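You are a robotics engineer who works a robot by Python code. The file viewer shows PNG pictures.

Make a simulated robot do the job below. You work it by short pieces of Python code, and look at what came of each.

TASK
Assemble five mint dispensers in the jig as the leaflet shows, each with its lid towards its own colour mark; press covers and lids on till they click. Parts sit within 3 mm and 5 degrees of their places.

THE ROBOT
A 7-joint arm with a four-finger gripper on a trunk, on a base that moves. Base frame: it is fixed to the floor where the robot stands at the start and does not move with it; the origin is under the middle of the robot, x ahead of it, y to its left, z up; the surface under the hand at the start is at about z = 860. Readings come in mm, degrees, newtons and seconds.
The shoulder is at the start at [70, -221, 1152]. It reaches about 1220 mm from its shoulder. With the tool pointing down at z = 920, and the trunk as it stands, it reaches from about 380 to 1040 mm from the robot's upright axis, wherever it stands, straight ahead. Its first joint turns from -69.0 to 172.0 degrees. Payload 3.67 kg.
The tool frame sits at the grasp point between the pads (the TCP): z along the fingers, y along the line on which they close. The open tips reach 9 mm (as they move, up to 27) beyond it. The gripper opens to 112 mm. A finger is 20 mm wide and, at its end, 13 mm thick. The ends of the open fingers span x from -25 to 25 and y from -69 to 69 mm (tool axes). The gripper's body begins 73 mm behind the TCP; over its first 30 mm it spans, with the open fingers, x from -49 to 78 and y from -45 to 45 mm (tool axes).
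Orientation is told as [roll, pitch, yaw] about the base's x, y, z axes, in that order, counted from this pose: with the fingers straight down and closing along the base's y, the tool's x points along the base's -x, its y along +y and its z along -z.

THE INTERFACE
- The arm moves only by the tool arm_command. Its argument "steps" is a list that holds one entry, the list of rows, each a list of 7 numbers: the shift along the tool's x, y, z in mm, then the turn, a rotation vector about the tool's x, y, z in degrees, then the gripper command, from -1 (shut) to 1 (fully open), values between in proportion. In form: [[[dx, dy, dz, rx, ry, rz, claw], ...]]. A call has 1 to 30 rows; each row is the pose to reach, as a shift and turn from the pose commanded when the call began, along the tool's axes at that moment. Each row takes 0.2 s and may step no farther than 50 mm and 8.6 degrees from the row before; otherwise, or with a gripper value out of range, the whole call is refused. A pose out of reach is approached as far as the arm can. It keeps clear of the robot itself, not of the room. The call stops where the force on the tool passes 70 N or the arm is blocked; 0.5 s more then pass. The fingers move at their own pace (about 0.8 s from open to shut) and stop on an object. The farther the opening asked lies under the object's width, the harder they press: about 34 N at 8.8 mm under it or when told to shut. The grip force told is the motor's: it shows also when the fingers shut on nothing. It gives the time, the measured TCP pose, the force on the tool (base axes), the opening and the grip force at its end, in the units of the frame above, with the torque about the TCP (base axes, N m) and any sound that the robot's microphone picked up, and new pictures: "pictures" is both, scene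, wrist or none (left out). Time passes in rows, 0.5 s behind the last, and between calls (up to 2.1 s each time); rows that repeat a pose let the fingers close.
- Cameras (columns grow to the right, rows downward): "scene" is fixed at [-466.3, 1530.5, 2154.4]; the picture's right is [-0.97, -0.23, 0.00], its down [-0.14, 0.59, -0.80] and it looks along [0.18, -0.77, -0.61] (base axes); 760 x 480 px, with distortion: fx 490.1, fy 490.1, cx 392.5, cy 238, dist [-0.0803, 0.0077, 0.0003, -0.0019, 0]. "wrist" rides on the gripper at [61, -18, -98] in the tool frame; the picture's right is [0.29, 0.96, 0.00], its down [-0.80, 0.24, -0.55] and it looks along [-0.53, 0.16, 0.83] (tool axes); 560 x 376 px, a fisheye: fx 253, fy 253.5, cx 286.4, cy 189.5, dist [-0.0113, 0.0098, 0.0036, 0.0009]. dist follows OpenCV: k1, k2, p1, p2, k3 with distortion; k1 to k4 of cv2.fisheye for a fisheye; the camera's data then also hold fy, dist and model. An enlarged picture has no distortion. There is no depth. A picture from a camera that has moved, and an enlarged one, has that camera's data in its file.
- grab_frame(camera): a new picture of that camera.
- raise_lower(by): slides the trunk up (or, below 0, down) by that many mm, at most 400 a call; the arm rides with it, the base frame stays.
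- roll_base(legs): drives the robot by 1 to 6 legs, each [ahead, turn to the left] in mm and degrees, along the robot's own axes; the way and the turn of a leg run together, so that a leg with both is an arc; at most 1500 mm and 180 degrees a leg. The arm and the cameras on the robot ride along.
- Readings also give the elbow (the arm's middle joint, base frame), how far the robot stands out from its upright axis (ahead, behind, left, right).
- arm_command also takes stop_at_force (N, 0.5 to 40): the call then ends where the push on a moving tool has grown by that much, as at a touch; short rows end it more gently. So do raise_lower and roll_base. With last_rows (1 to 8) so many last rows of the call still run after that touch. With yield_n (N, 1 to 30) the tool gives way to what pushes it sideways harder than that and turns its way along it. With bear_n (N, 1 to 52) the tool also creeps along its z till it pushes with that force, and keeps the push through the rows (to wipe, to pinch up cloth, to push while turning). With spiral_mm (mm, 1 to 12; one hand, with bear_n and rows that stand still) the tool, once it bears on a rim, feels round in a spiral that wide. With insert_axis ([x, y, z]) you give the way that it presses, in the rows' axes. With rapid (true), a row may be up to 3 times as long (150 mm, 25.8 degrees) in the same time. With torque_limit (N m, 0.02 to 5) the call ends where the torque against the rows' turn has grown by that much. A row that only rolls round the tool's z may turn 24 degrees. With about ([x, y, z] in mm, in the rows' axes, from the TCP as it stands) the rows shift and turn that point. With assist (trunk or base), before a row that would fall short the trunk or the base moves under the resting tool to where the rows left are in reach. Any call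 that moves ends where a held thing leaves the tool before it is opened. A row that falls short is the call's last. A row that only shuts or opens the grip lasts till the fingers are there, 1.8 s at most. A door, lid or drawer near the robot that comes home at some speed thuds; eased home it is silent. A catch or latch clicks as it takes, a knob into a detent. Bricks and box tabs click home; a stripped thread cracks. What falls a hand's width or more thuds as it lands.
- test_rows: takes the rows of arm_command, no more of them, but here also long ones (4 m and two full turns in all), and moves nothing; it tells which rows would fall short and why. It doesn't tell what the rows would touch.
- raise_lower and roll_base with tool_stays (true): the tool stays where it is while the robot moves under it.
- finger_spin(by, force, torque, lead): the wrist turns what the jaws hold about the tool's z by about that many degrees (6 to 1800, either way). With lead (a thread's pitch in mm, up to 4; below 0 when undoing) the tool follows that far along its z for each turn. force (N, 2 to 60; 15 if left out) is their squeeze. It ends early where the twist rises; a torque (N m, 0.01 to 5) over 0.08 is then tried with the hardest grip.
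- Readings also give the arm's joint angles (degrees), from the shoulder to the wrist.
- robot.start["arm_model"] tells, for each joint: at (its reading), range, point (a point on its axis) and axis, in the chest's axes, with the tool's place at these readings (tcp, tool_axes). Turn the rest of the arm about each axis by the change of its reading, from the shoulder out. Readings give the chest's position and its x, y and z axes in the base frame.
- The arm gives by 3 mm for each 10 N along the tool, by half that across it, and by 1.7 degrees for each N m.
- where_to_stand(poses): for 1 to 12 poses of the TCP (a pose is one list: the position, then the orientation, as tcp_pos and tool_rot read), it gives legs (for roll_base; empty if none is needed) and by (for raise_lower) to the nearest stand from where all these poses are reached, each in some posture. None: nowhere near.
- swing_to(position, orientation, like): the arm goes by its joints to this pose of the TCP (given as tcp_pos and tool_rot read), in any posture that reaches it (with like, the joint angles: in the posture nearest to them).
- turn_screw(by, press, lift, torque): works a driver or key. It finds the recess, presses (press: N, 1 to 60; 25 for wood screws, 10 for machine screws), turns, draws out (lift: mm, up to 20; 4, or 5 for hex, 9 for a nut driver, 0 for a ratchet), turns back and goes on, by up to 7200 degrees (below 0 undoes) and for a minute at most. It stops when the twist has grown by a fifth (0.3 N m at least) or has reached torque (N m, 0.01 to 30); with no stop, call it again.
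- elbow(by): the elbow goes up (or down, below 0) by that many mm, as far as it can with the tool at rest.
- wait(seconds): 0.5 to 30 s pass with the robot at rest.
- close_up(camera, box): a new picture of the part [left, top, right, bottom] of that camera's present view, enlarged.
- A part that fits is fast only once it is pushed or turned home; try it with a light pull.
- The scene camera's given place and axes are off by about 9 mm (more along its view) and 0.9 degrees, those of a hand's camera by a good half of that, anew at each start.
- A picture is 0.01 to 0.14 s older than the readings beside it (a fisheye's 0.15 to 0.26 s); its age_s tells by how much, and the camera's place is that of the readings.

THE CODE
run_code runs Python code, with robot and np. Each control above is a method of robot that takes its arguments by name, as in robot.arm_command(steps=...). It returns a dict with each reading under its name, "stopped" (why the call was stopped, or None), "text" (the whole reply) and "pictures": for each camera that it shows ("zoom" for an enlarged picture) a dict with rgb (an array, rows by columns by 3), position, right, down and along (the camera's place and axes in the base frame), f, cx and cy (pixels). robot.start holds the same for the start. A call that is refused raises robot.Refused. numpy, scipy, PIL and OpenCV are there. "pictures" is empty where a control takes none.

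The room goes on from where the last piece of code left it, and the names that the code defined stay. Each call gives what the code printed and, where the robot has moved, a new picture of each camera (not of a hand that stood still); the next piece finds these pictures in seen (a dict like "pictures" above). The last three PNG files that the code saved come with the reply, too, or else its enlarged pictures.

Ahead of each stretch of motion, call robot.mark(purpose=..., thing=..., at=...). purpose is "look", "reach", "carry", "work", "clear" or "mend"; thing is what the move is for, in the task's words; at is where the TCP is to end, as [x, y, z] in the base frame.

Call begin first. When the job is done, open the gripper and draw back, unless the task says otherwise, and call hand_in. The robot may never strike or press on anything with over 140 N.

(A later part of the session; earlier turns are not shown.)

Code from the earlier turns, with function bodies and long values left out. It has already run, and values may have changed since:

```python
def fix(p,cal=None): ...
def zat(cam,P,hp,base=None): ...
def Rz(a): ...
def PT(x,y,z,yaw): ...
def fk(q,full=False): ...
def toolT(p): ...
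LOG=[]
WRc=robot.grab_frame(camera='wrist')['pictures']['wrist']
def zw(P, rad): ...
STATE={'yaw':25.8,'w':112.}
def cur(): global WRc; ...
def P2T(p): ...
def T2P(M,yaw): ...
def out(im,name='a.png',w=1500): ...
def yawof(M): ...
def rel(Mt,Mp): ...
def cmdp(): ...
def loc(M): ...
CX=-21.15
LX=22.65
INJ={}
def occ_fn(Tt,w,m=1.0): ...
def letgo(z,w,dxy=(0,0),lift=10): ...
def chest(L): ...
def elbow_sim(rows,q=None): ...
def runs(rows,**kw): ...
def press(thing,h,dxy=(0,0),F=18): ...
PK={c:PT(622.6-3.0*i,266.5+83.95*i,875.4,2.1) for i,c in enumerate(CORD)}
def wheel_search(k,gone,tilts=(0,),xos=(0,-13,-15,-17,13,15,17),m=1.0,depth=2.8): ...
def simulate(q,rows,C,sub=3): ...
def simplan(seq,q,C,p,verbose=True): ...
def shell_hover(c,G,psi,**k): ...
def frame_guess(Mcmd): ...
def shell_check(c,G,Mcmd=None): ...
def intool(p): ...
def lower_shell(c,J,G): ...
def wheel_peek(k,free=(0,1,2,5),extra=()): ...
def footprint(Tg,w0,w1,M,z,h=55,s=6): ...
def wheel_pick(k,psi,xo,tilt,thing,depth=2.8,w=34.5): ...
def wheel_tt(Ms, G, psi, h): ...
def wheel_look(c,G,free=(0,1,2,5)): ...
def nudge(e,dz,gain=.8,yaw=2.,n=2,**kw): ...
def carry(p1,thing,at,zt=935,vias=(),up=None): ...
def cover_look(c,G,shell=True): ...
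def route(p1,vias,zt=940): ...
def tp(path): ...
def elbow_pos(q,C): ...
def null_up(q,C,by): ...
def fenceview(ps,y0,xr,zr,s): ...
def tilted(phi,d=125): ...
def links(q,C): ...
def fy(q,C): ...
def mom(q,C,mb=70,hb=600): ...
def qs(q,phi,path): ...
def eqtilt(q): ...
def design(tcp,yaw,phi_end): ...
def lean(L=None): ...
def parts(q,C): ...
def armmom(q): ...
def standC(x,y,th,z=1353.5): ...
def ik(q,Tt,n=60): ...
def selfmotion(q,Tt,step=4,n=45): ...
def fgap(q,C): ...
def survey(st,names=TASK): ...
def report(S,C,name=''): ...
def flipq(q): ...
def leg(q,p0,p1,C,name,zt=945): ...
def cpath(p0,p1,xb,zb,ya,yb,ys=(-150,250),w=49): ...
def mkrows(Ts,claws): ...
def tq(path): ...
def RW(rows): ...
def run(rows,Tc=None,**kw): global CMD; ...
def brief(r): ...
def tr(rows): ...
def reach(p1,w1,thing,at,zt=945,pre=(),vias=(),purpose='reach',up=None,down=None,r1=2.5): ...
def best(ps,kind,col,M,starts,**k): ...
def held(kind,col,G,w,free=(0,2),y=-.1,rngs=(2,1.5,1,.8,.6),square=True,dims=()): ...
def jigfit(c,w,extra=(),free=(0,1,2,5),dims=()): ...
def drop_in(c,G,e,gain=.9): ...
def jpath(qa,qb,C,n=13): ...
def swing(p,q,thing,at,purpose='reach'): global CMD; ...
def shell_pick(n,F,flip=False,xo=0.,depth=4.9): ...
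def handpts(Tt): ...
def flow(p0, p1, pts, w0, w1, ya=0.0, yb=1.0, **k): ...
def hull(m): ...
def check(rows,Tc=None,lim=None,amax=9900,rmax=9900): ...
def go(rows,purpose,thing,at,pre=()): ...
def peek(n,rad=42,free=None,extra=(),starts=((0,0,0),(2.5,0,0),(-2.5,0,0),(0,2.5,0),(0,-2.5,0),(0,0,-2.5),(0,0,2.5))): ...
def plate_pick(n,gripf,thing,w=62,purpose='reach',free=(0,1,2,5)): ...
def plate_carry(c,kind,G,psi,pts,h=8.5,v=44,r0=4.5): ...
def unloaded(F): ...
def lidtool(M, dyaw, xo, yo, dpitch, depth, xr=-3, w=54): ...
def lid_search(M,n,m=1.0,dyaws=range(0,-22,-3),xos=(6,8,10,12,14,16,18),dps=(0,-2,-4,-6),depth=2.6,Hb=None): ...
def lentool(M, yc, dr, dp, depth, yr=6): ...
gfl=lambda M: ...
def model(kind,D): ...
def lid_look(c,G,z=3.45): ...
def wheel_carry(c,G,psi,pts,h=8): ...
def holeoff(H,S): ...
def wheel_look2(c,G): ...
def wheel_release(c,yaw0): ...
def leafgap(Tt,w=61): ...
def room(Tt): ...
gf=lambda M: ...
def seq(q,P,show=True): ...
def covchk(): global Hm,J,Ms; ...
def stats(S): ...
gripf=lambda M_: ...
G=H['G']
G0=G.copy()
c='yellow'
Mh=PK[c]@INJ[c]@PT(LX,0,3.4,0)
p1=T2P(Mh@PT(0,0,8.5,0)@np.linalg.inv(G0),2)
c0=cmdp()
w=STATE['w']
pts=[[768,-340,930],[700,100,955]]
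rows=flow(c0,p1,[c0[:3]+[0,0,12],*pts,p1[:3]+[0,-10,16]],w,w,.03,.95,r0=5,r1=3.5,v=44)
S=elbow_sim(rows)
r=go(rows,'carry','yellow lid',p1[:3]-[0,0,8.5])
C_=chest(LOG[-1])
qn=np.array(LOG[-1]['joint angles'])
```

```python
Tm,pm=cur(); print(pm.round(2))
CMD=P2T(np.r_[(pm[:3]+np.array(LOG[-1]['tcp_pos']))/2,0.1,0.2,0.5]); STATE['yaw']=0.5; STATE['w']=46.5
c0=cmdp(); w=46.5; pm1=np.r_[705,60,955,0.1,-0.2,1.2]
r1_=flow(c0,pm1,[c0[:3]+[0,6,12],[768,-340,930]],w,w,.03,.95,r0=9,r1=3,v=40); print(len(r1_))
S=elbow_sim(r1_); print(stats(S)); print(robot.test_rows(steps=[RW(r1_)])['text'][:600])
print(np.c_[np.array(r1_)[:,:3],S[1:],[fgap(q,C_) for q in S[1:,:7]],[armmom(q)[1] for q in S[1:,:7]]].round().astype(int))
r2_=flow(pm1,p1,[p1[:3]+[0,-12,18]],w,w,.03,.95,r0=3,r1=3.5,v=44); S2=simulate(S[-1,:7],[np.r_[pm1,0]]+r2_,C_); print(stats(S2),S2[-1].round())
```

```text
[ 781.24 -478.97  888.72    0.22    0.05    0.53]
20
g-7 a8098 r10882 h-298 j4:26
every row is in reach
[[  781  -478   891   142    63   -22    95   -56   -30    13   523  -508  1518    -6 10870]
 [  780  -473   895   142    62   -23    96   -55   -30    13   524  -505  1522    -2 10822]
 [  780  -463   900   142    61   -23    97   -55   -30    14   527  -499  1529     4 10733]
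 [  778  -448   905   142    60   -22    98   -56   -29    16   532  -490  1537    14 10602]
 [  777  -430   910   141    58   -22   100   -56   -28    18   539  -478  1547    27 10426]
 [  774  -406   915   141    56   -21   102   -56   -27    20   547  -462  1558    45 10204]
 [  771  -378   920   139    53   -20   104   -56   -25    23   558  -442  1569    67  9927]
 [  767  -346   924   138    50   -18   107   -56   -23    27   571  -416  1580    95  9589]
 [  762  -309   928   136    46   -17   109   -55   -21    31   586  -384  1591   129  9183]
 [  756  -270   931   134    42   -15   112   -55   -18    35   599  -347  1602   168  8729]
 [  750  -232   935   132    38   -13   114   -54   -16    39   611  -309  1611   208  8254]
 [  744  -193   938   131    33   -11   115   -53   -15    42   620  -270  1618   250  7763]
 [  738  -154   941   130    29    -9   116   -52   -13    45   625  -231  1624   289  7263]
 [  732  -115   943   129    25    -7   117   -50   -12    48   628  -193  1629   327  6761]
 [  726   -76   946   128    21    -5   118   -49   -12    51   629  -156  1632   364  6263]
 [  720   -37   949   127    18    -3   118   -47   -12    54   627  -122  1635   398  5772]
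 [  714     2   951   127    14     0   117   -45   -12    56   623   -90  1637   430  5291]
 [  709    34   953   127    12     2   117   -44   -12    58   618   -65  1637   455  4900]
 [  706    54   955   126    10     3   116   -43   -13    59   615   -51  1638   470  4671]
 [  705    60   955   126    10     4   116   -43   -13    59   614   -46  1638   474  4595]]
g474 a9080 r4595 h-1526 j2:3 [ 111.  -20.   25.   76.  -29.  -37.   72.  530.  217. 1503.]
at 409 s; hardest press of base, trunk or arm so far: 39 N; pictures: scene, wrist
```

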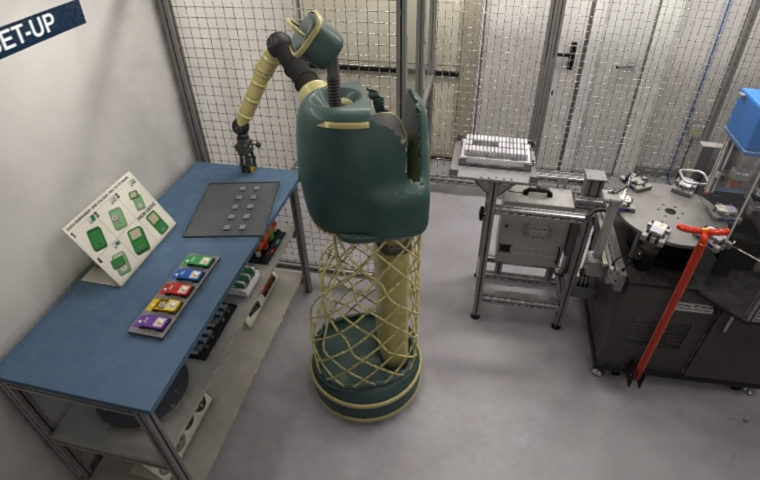

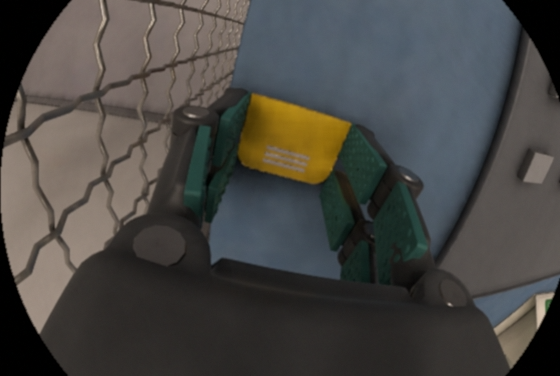

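```python
robot.mark(purpose='mend',thing='yellow lid',at=[float(v) for v in pm1[:3]])
r=run(r1_); lean(); print(r['stopped'], r['elbow'])
r2_=flow(cmdp(),p1,[p1[:3]+[0,-12,18]],w,w,.03,.95,r0=3,r1=3.5,v=44); S2=elbow_sim(r2_); print(stats(S2),S2[-1].round())
H=held('lid','yellow',G0,54,free=(0,1,2,3,4,5),square=False) if False else None
```

```text
t 413.8 [705.3, 60.1, 955.0] [0.2, -0.4, 1.4] F [-1.1, 0.1, 0.1] Tq [0.0, -0.04, 0.0] w 54.1 g 27.4 el -42.7  ['the forearm leant on something, up to 7 N']
lean right 0.01 ahead 0.01 q [126.4, 9.3, 3.6, 116.5, -41.8, -12.7, 58.2]
None [613.9, -42.7, 1638.9]
g475 a9076 r4599 h-1523 j2:3 [ 111.  -20.   24.   76.  -28.  -37.   72.  528.  219. 1504.]
at 414 s; hardest press of base, trunk or arm so far: 39 N; pictures: scene, wrist
```

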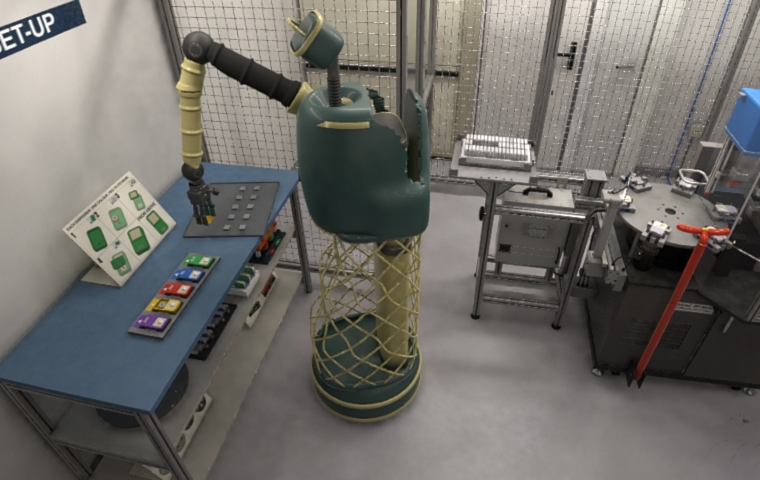

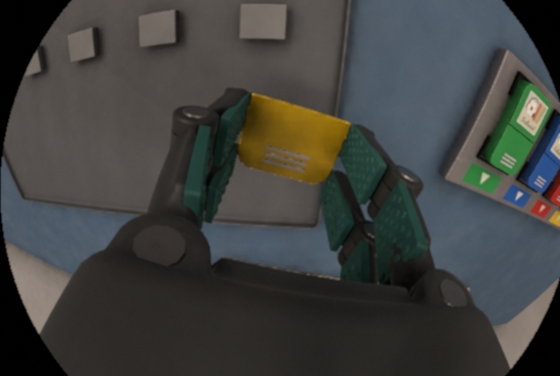

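```python
C_=chest(LOG[-1]); Ci=np.linalg.inv(C_); qn=np.array(LOG[-1]['joint angles'])
SM=selfmotion(qn,fk(qn,True)[0],step=10,n=25)
for q in SM[::3]: print(q.round().astype(int),round(fgap(q,C_)),armmom(q).round(),round(hull(armmom(q))))
H=held('lid','yellow',G0,54,free=(0,1,2,3,4,5),square=False); print('pick G',G0[:3,3].round(2),G0[:3,0].round(4),G0[:3,2].round(4))
```

```text
[  30   43  144  117 -125 -109   69] 159 [6377. 6667.] -2695
[  44   52  125  117 -116  -97   77] 121 [6605. 7086.] -2354
[  60   57  104  117 -110  -87   81] 111 [6823. 7266.] -2088
[  78   57   83  117 -105  -77   84] 118 [7033. 7288.] -1873
[ 95  54  61 117 -99 -67  86] 142 [7257. 7164.] -1682
[109  46  41 117 -93 -54  88] 193 [7516. 6824.] -1514
[120  34  24 117 -84 -38  87] 281 [7789. 6166.] -1416
[125  20  12 117 -69 -23  80] 389 [7992. 5314.] -1440
[126  11   5 117 -49 -14  64] 462 [8078. 4707.] -1517
[127   6   1 116 -27 -11  45] 503 [8109. 4367.] -1577
[127   3  -1 116  -5 -10  25] 531 [8123. 4125.] -1627
[126   0  -3 116  16 -10   5] 558 [8132. 3899.] -1678
[126  -4  -6 116  38 -12 -15] 590 [8136. 3621.] -1748
[125 -11 -11 116  60 -18 -33] 632 [8126. 3171.] -1879
[122 -23 -20 116  78 -30 -45] 693 [8054. 2389.] -2159
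held: pos [ 4.4  -0.14 23.21] x-axis [-0.9998  0.0077  0.0171] normal [-0.0172 -0.006  -0.9998] n 244 med 0.03 inl 1.00 
pick G [ 4.51 -0.16 22.84] [-0.9999  0.0029  0.0128] [-0.0128  0.0022 -0.9999]
at 414 s; hardest press of base, trunk or arm so far: 39 N; pictures: 1923_zoom.png, 1924_zoom.png, 1925_zoom.png
```

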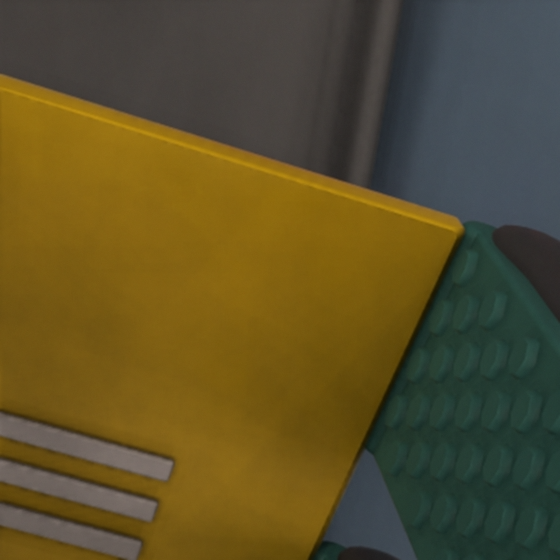

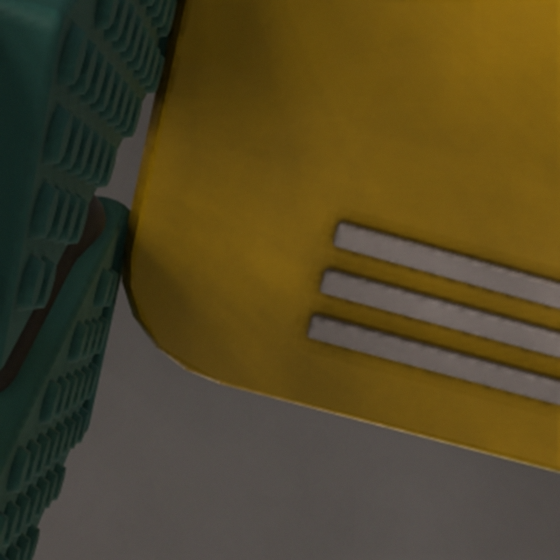

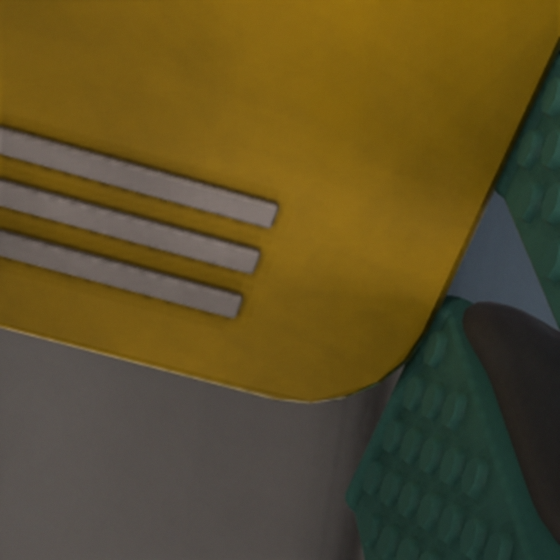

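```python
G1=H['G'].copy(); G1[:3,3]=[4.52,-.16,23.0]
p1=T2P(Mh@PT(0,0,8.5,0)@np.linalg.inv(G1),2); print(p1.round(2))
r2_=flow(cmdp(),p1,[p1[:3]+[0,-12,18]],w,w,.03,.95,r0=3,r1=3.5,v=44)
r=go(r2_,'carry','yellow lid',p1[:3]-[0,0,8.5]); lean(); assert r['grip_width']>52 and not r['stopped']
H=held('lid','yellow',G0,54,free=(0,1,2,3,4,5),square=False)
C,e=lid_look('yellow',G1)
```

```text
[640.25 519.72 922.17  -0.34  -0.98   1.94]
check 15 gap 476 max ahead 9063 right 4599 over hull -1523 end q [111. -20.  24.  76. -28. -38.  72.] least margin j2 3
   leaflet 169 wall 364 low 894
t 417.6 [637.2, 519.7, 921.3] [-0.5, -0.9, 1.7] F [-0.1, -0.4, 0.4] Tq [0.02, 0.01, -0.01] w 54.1 g 26.4 el 196.1  []
t 418.1 [637.4, 519.7, 921.1] [-0.5, -0.9, 1.7] F [-0.3, 0.5, 0.2] Tq [0.01, 0.0, 0.01] w 54.1 g 26.9 el 196.1  ['mean force: [0.07, -0.09, -0.07]']
   meas-cmd [-2.17  0.85 -1.93 -0.01 -0.18 -0.14]
lean right -0.00 ahead 0.01 q [108.2, -15.6, 31.0, 75.7, -41.1, -41.1, 80.0]
held: pos [ 4.27 -0.05 23.48] x-axis [-0.9998  0.0052  0.0204] normal [-0.0204 -0.0033 -0.9998] n 244 med 0.03 inl 0.94 
   scores [134, 164, 111, 164, 95, 112]
jig yellow pos [613.99 519.19 875.34] yaw 1.94 tilt 0.0 (n [0. 0. 1.]) n 194 med 0.10 inl 0.85
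   scores [96, 96, 96]
 cover in pocket part in target frame [-0.03 -0.94  0.45] rot [0.   0.   0.62]
 lid via cover part in target frame [-2.55  0.77  6.07] rot [-0.01 -0.18 -0.33]
 lid via pocket part in target frame [-2.59  0.27  6.07] rot [-0.01 -0.18  0.29]
  pocket in cmd frame [616.16 518.35 877.27]
at 418 s; hardest press of base, trunk or arm so far: 39 N; pictures: scene, wrist, 1939_zoom.png, 1940_zoom.png, 1941_zoom.png
```

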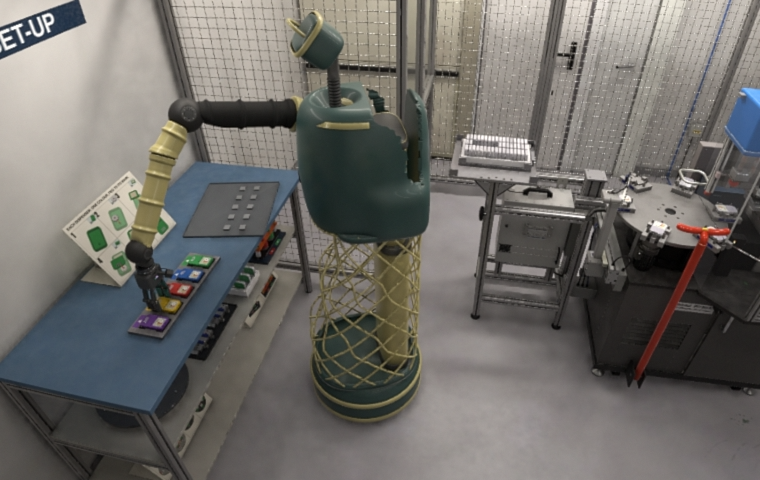

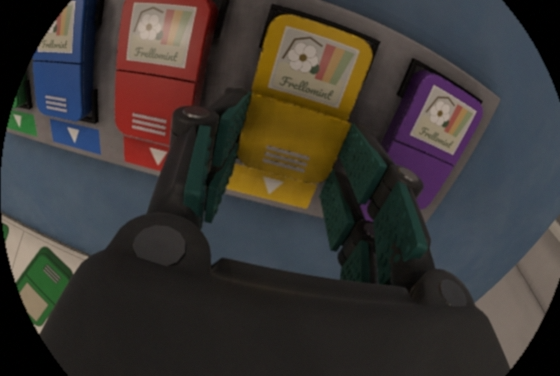

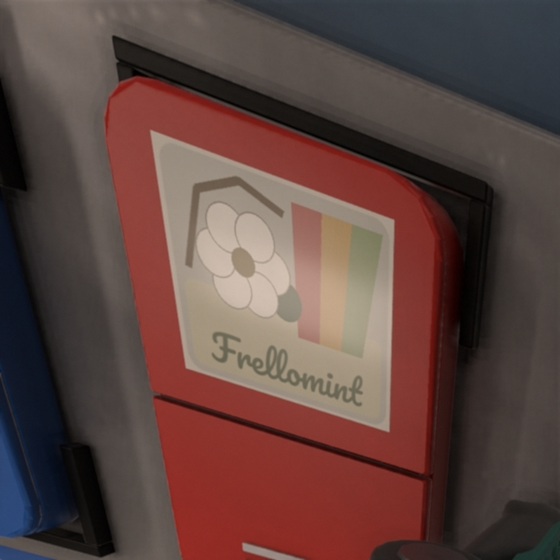

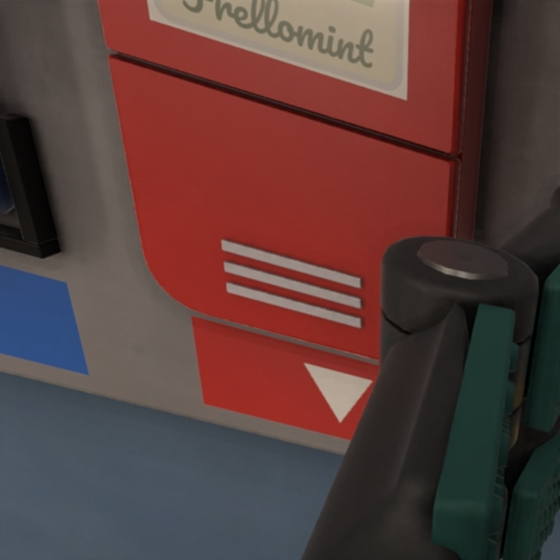

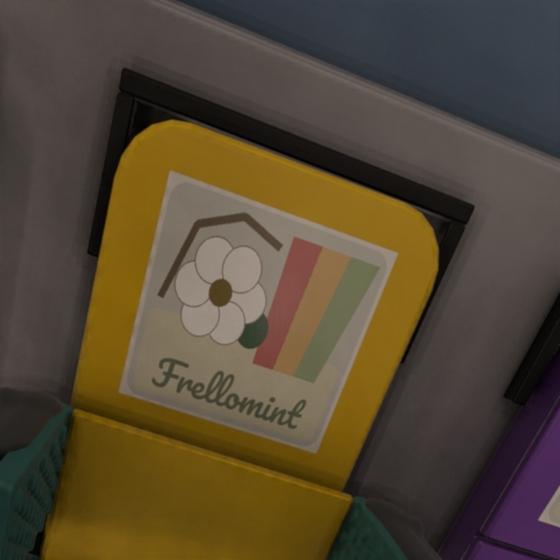

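```python
p0=cmdp(); pa_=p0.copy(); pa_[:3]+=Rz(2)@[2.6,-.45,0]; pa_[5]+=.1; pb_=pa_.copy(); pb_[2]-=1.6
robot.mark(purpose='carry',thing='yellow lid',at=[float(v) for v in pa_[:3]-[0,0,6]])
r=runs([np.r_[pa_,w],np.r_[pb_,w]])
C,e=lid_look('yellow',G1)
Mg=toolT(WRc)@G0; zs=[zw((Mg@[x,y,0,1])[:3],19)['rgb'] for x,y in[(11,-14),(11,14)]]; out(zs,w=1120)
```

```text
t 418.9 [641.8, 519.1, 918.1] [-0.4, -0.8, 2.4] F [-0.2, 0.5, -0.2] Tq [0.04, 0.02, 0.01] w 54.1 g 26.7 el 192.9  []
t 419.4 [641.7, 519.1, 918.3] [-0.4, -0.8, 2.4] F [-0.3, 0.6, 0.5] Tq [0.02, -0.02, -0.01] w 54.1 g 27.0 el 192.9  ['mean force: [-0.47, 0.16, 0.4]']
   meas-cmd [-1.   -0.36 -2.61 -0.03 -0.02  0.2 ]
   scores [115, 115, 96, 117, 115, 106]
jig yellow pos [613.83 519.27 874.47] yaw 2.00 tilt 0.0 (n [0. 0. 1.]) n 117 med 0.05 inl 1.00
   scores [96, 96, 96]
 cover in pocket part in target frame [ 0.08 -0.62  0.45] rot [0.   0.   0.51]
 lid via cover part in target frame [ 1.15 -1.35  4.67] rot [-0.03 -0.02  0.17]
 lid via pocket part in target frame [ 1.24 -1.57  4.67] rot [-0.03 -0.02  0.68]
  pocket in cmd frame [614.83 519.63 877.08]
at 419 s; hardest press of base, trunk or arm so far: 39 N; pictures: scene, wrist, a.png
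```

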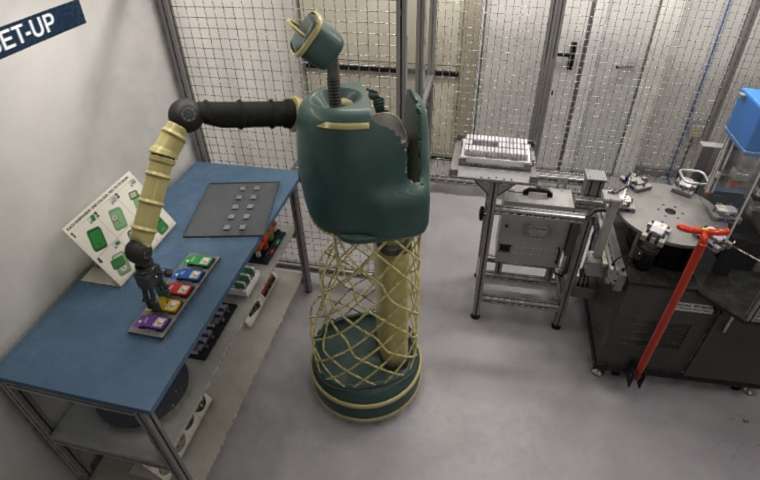

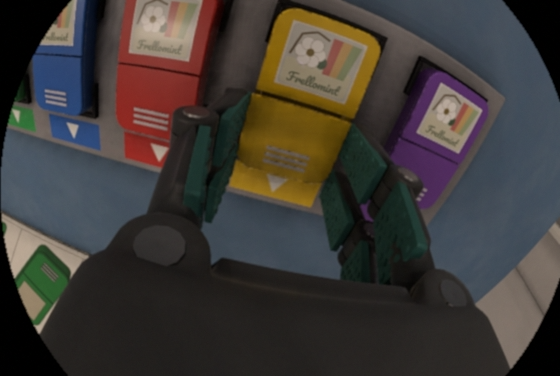

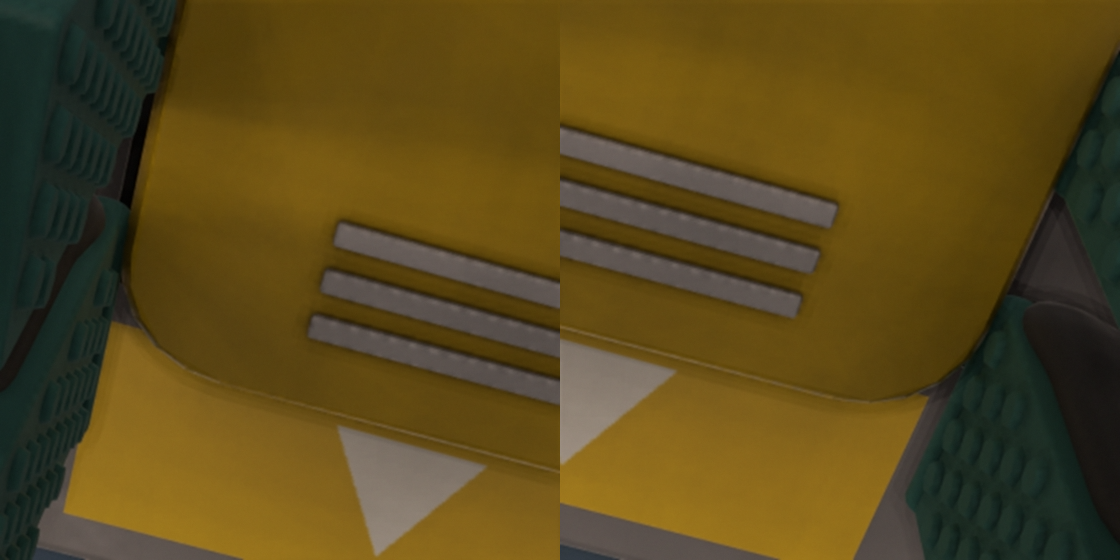

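```python
r=nudge([e[0]-.3,e[1]],0.7,gain=.7,n=1); C,e=lid_look('yellow',G1)
```

```text
nudge [-0.63  0.92 -0.7 ]
t 419.8 [642.1, 519.0, 918.8] [-0.5, -0.8, 2.4] F [-0.1, 0.5, 0.5] Tq [0.0, -0.01, 0.0] w 54.1 g 26.9 el 192.9  []
t 420.3 [642.2, 519.1, 918.9] [-0.4, -0.8, 2.4] F [-0.2, 0.9, -0.3] Tq [0.0, 0.04, 0.01] w 54.1 g 27.2 el 188.8  ['mean force: [-0.31, 0.14, -0.05]']
   meas-cmd [-0.3  -2.48 -1.9   0.01 -0.01  0.23]
   scores [112, 106, 92, 106, 112, 101]
jig yellow pos [613.67 517.09 874.81] yaw 2.10 tilt 0.0 (n [0. 0. 1.]) n 124 med 0.07 inl 0.90
   scores [96, 96, 96]
 cover in pocket part in target frame [ 0.42 -0.66  0.45] rot [0.   0.   0.44]
 lid via cover part in target frame [ 1.08 -0.3   4.33] rot [ 0.01 -0.01  0.17]
 lid via pocket part in target frame [ 1.5  -0.62  4.33] rot [ 0.01 -0.01  0.61]
  pocket in cmd frame [613.98 519.57 876.72]
at 420 s; hardest press of base, trunk or arm so far: 39 N; pictures: scene, wrist, 1963_zoom.png, 1964_zoom.png, 1965_zoom.png
```

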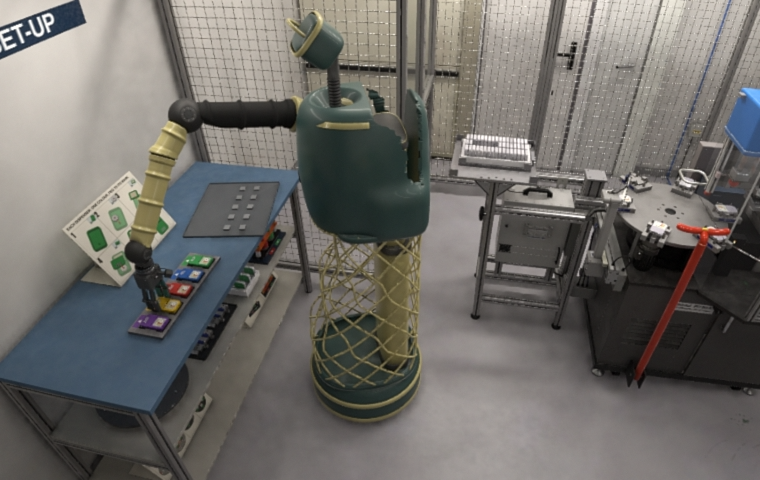

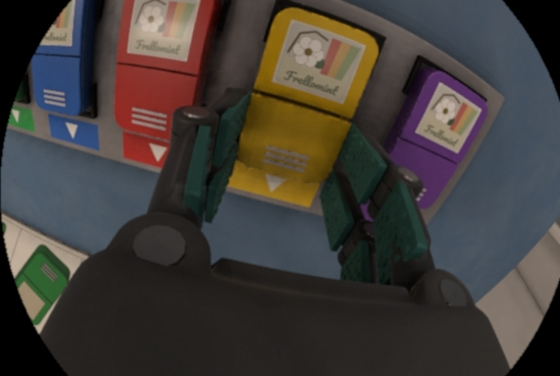

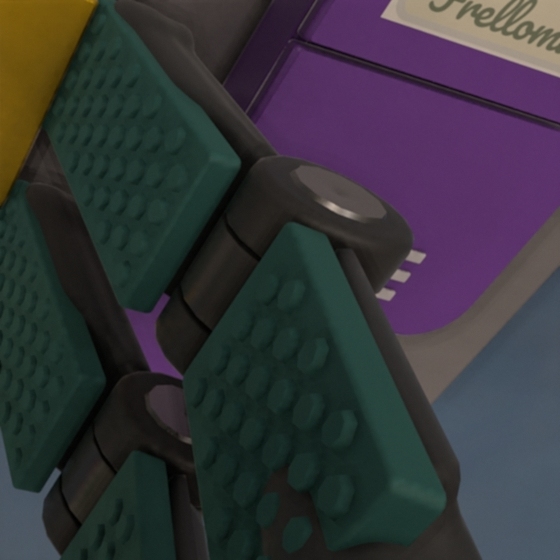

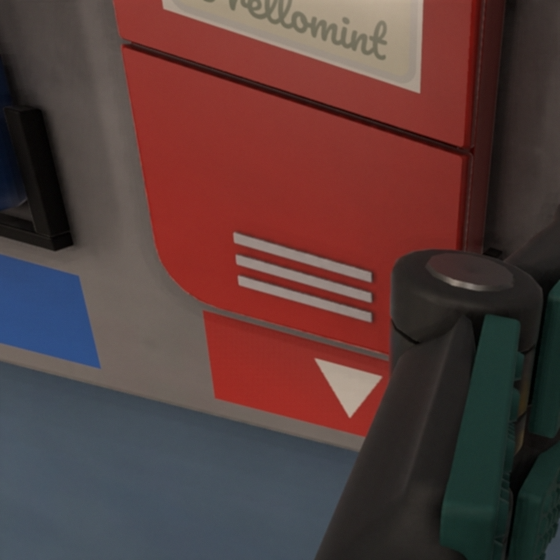

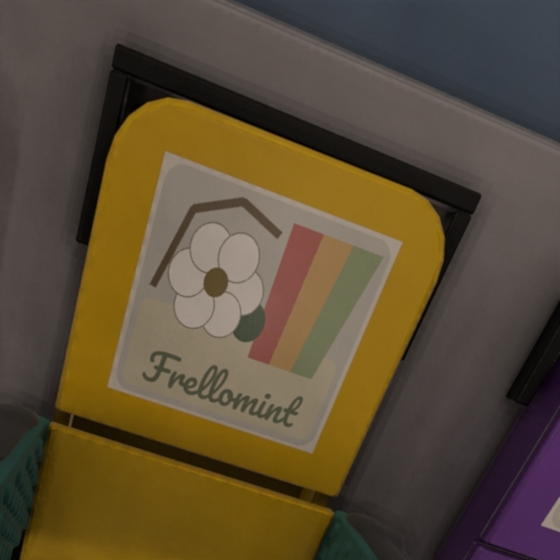

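```python
r=press('yellow lid',4.3,(-0.65,0.1),F=19); Fz=r['force'][2]
with unloaded(.42*Fz):
    C,e=lid_look('yellow',G1)
```

```text
t 421.9 [641.1, 520.7, 912.6] [-0.2, -0.6, 2.3] F [-1.4, -0.2, 11.1] Tq [-0.01, 0.15, -0.01] w 54.1 g 26.9 el 196.3  ['heard: snap']
   scores [120, 120, 96, 90, 120, 81]
jig yellow pos [614.23 518.2  874.52] yaw 2.05 tilt 0.0 (n [0. 0. 1.]) n 120 med 0.04 inl 1.00
   scores [96, 96, 96]
 cover in pocket part in target frame [-0.17 -0.56  0.45] rot [0.   0.   0.58]
 lid via cover part in target frame [ 0.01 -0.36  0.16] rot [-0.04  0.23  0.1 ]
 lid via pocket part in target frame [-0.16 -0.48  0.16] rot [-0.04  0.23  0.67]
  pocket in cmd frame [614.89 519.58 875.06]
at 422 s; hardest press of base, trunk or arm so far: 39 N; pictures: scene, wrist, 1972_zoom.png, 1973_zoom.png, 1974_zoom.png
```

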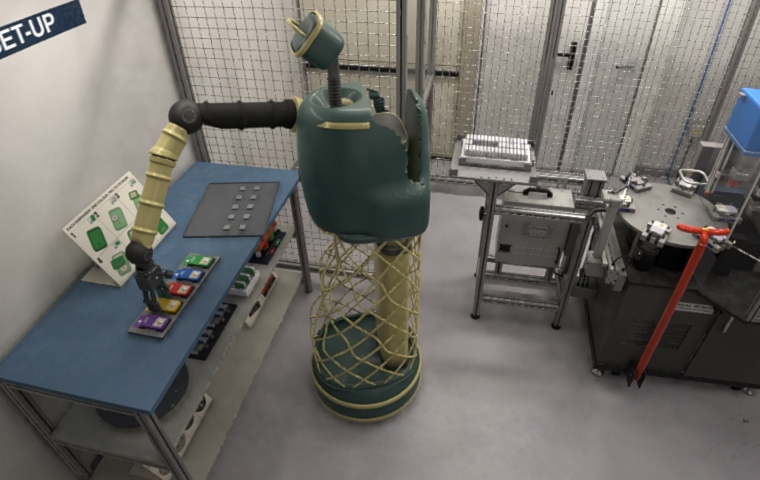

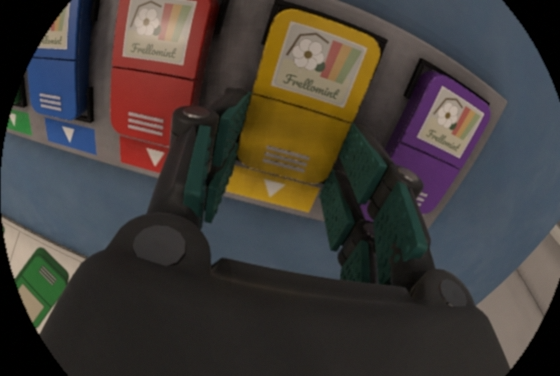

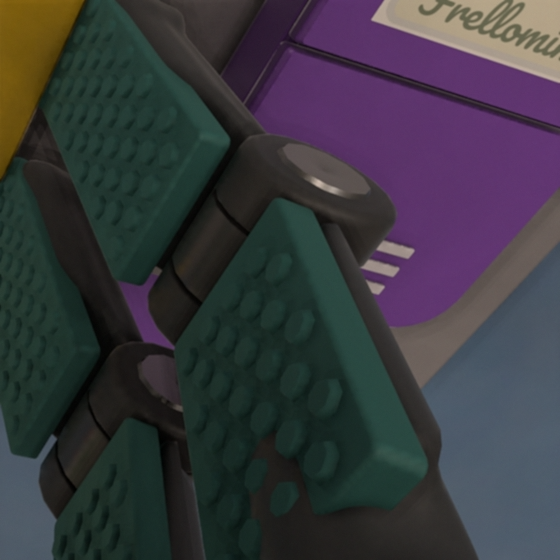

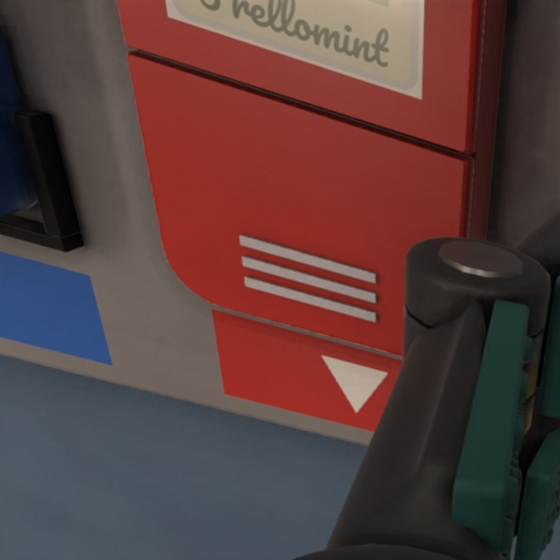

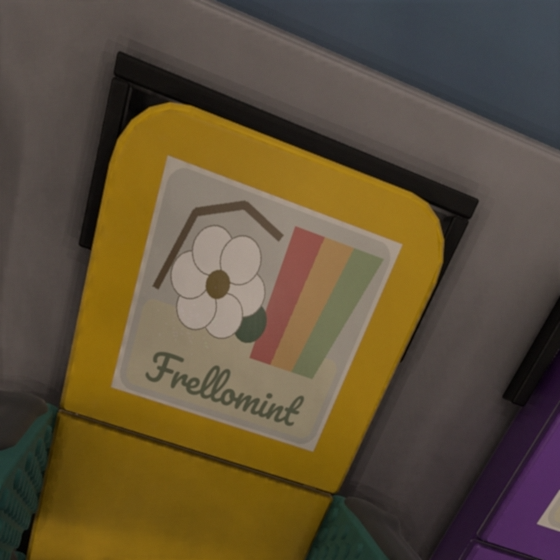

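```python
pre=letgo(cmdp()[2]+.42*Fz,61,lift=12); c0=pre[-1][:6]
pe=np.r_[650,430,1050,0,0,2]
rows=flow(c0,pe,[c0[:3]+[0,-6,28]],63,108,r0=1,r1=2.5); allr=pre+rows; check(allr)
robot.mark(purpose='clear',thing='yellow lid',at=[float(v) for v in pe[:3]]); r=runs(allr); lean()
zz=zw(PK['red'][:3,3]+[0,0,10],215); zs=zat('scene',PK['red'][:3,3]+[0,0,10],60); out([zz['rgb']],name='a.png',w=1200); out([zs['rgb']],name='b.png',w=1200)
```

```text
check 9 gap 623 max ahead 9243 right 1189 over hull -1626 end q [122.  -5.  34.  92. -40. -41.  78.] least margin j2 7
   leaflet 190 wall 405 low 886
t 424.2 [648.7, 429.3, 1047.7] [0.0, 0.0, 2.3] F [0.3, -0.8, -0.7] Tq [-0.03, 0.0, -0.01] w 107.8 g 0.0 el 102.0  []
t 424.7 [649.1, 429.1, 1047.7] [-0.1, 0.1, 2.3] F [0.4, -0.4, -0.3] Tq [-0.02, 0.01, -0.01] w 107.8 g 0.0 el 100.4  ['mean force: [-0.31, 0.06, -0.17]']
   meas-cmd [-3.36 -0.87 -1.6   0.02 -0.18  0.26]
lean right 0.01 ahead 0.02 q [122.4, -5.5, 33.6, 92.5, -40.4, -41.1, 77.9]
at 425 s; hardest press of base, trunk or arm so far: 39 N; pictures: scene, wrist, a.png, b.png
```

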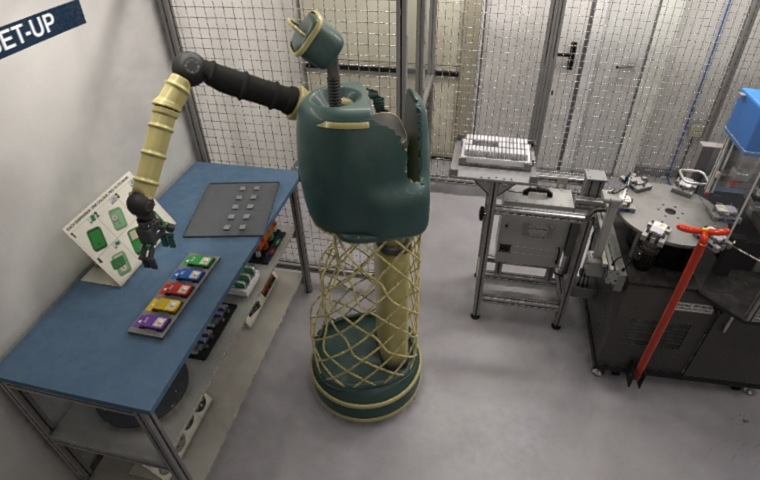

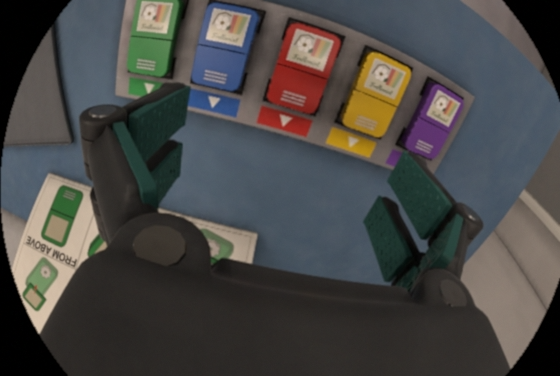

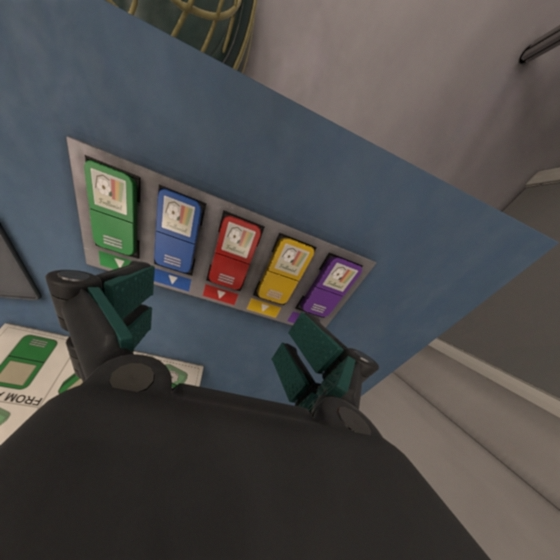

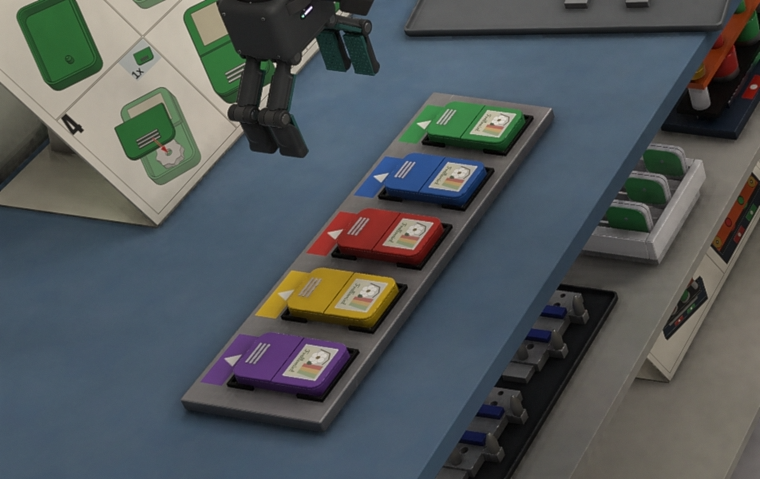

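```python
ims=[]; oc=occ_fn(toolT(WRc),107.8); Ms_={}
for c in ['green','blue','red','yellow','purple']:
    M0=PK[c]@INJ[c]@PT(0,0,3.45,0); pz=zw(M0[:3,3],52); ims.append(pz['rgb']); pf=fix(pz)
    try:
        st=[(x,y,0) for x in(-3,0,3) for y in(-3,0,3)]
        Cc=best([pf],'coverlab',c,M0@PT(CX,0,0,0),st,free=(0,1,5),occ=oc,rngs=(2.5,1.5,1,.8))
        Lc=best([pf],'lid',c,Cc['M']@PT(LX-CX,0,0,0),[(0,0,0),(1,0,0),(-1,0,0)],free=(0,1,5),occ=oc,rngs=(1.5,1,.8))
        print(c,'cover',Cc['M'][:3,3].round(1),'yaw %.1f'%yawof(Cc['M']),'| lid vs cover',end=' '); rel(Cc['M']@PT(LX-CX,0,0,0),Lc['M'])
    except Exception as ex: print(c,ex)
out(ims,name='a.png',w=2000)
s1=[zat('scene',PK[c][:3,3]+[0,0,10],h)['rgb'] for c,h in[('blue',28),('yellow',30)]]; out(s1,name='b.png',w=1600)
print([ (L['clock']) for L in LOG if 'snap' in L.get('text','')])
```

```text
scores [45, 96, 96, 45, 96, 96, 32, 70, 70]
   scores [88, 88, 97]
green cover [600.5 266.7 891.2] yaw 2.5 | lid vs cover part in target frame [ 0.09 -0.56  0.  ] rot [ 0.    0.   -0.05]
   scores [51, 48, 48, 51, 48, 48, 59, 51, 51]
   scores [27, 19, 27]
blue cover [603.2 342.2 890. ] yaw 2.1 | lid vs cover part in target frame [-1.71  0.94  0.  ] rot [ 0.    0.   -0.13]
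   scores [96, 96, 68, 96, 96, 68, 71, 71, 54]
   scores [95, 95, 96]
red cover [594.9 433.  891. ] yaw 2.3 | lid vs cover part in target frame [ 0.2  -0.22  0.  ] rot [ 0.    0.   -0.27]
   scores [96, 96, 96, 96, 96, 96, 70, 70, 70]
   scores [91, 91, 89]
yellow cover [591.5 516.8 890.6] yaw 2.6 | lid vs cover part in target frame [ 0.4  -0.31  0.  ] rot [ 0.    0.   -0.59]
   scores [58, 58, 58, 58, 58, 58, 52, 52, 52]
   scores [119, 118, 119]
purple cover [587.9 601.4 890.6] yaw 2.0 | lid vs cover part in target frame [ 0.42 -0.14  0.  ] rot [0.   0.   0.23]
[45.5, 65.7, 122.1, 138.1, 270.1, 298.6, 331.1, 351.7, 388.0, 421.9]
at 425 s; hardest press of base, trunk or arm so far: 39 N; pictures: a.png, b.png
```

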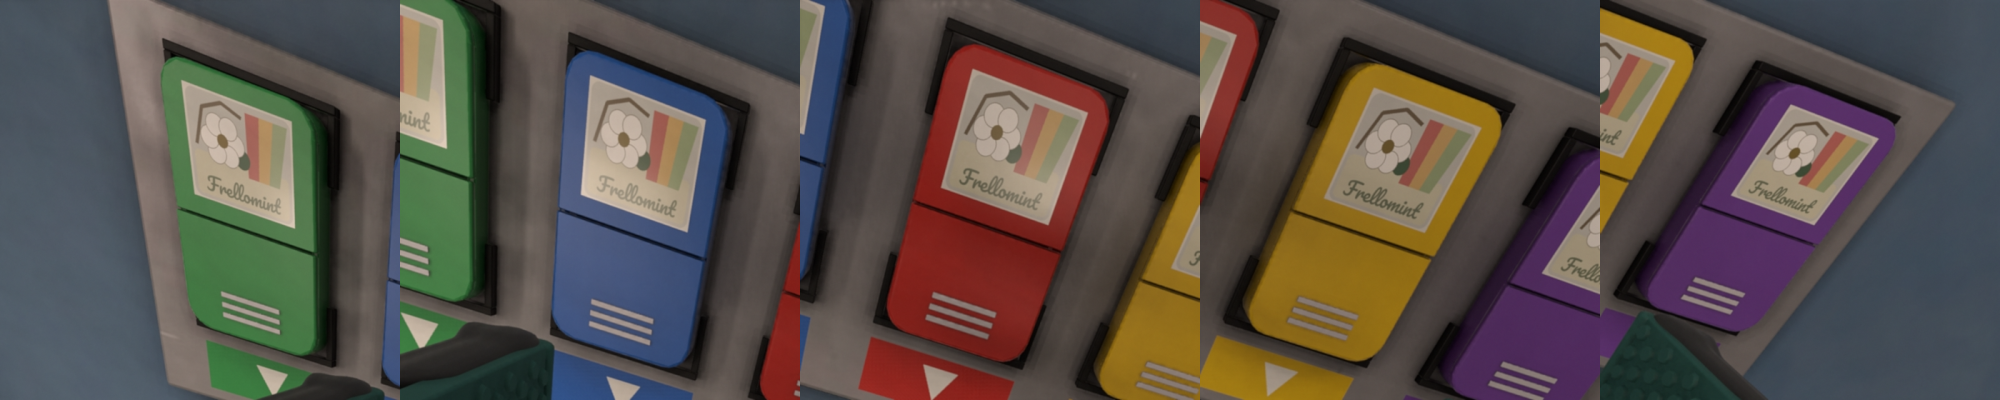

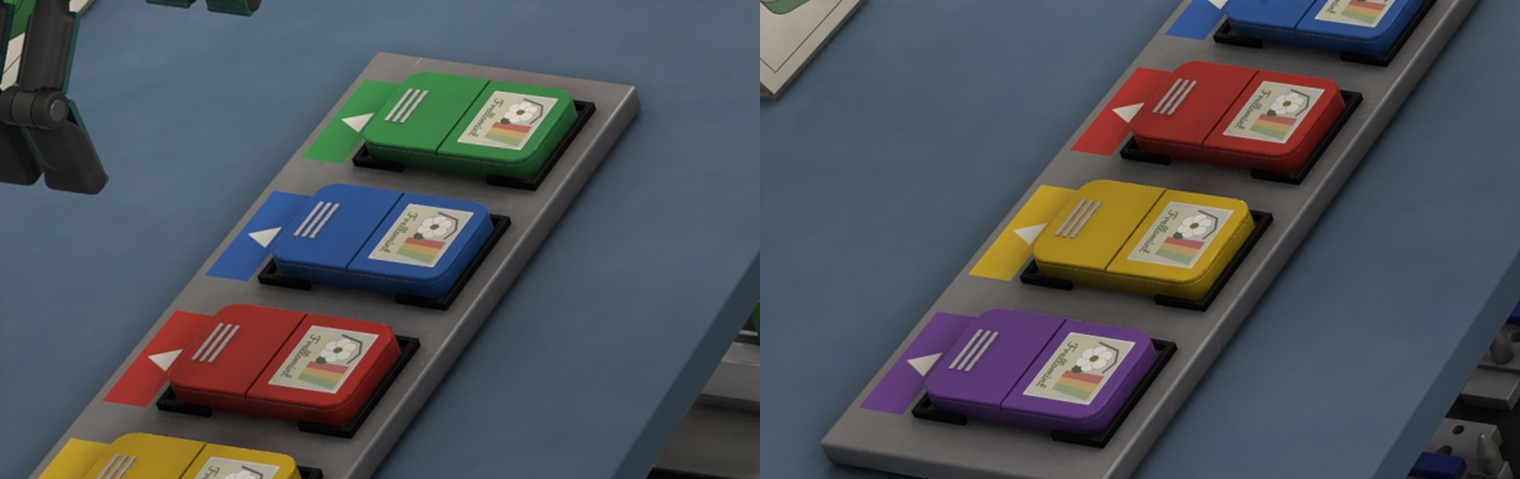

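```python
c='blue'; M0=PT(597.7,349.8,891.1,2.2); pf=fix(zw((M0@[21,0,0,1])[:3],52))
Cc=best([pf],'coverlab',c,M0,[(x,y,0) for x in(-1,0,1) for y in(-1,0,1)],free=(0,1,5),occ=oc,rngs=(1.2,.8,.6))
Lc=best([pf],'lid',c,Cc['M']@PT(LX-CX,0,0,0),[(0,0,0),(1,0,0),(-1,0,0)],free=(0,1,5),occ=oc,rngs=(1.2,.8,.6))
print(c,'cover',Cc['M'][:3,3].round(1),'yaw %.1f'%yawof(Cc['M']),'| lid vs cover',end=' '); rel(Cc['M']@PT(LX-CX,0,0,0),Lc['M'])
```

```text
scores [96, 96, 96, 96, 96, 96, 50, 50, 50]
   scores [104, 104, 104]
blue cover [596.8 349.3 891.1] yaw 2.2 | lid vs cover part in target frame [ 0.16 -0.08  0.  ] rot [ 0.    0.   -0.11]
at 425 s; hardest press of base, trunk or arm so far: 39 N; pictures: 1991_zoom.png
```

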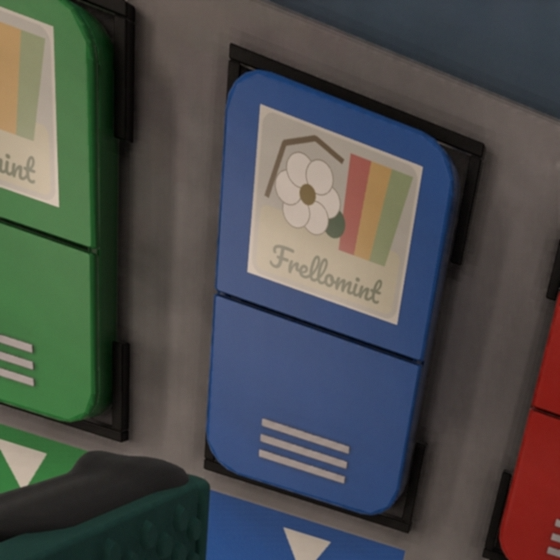

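Request:
hand_in()

```text
Handed in.
```

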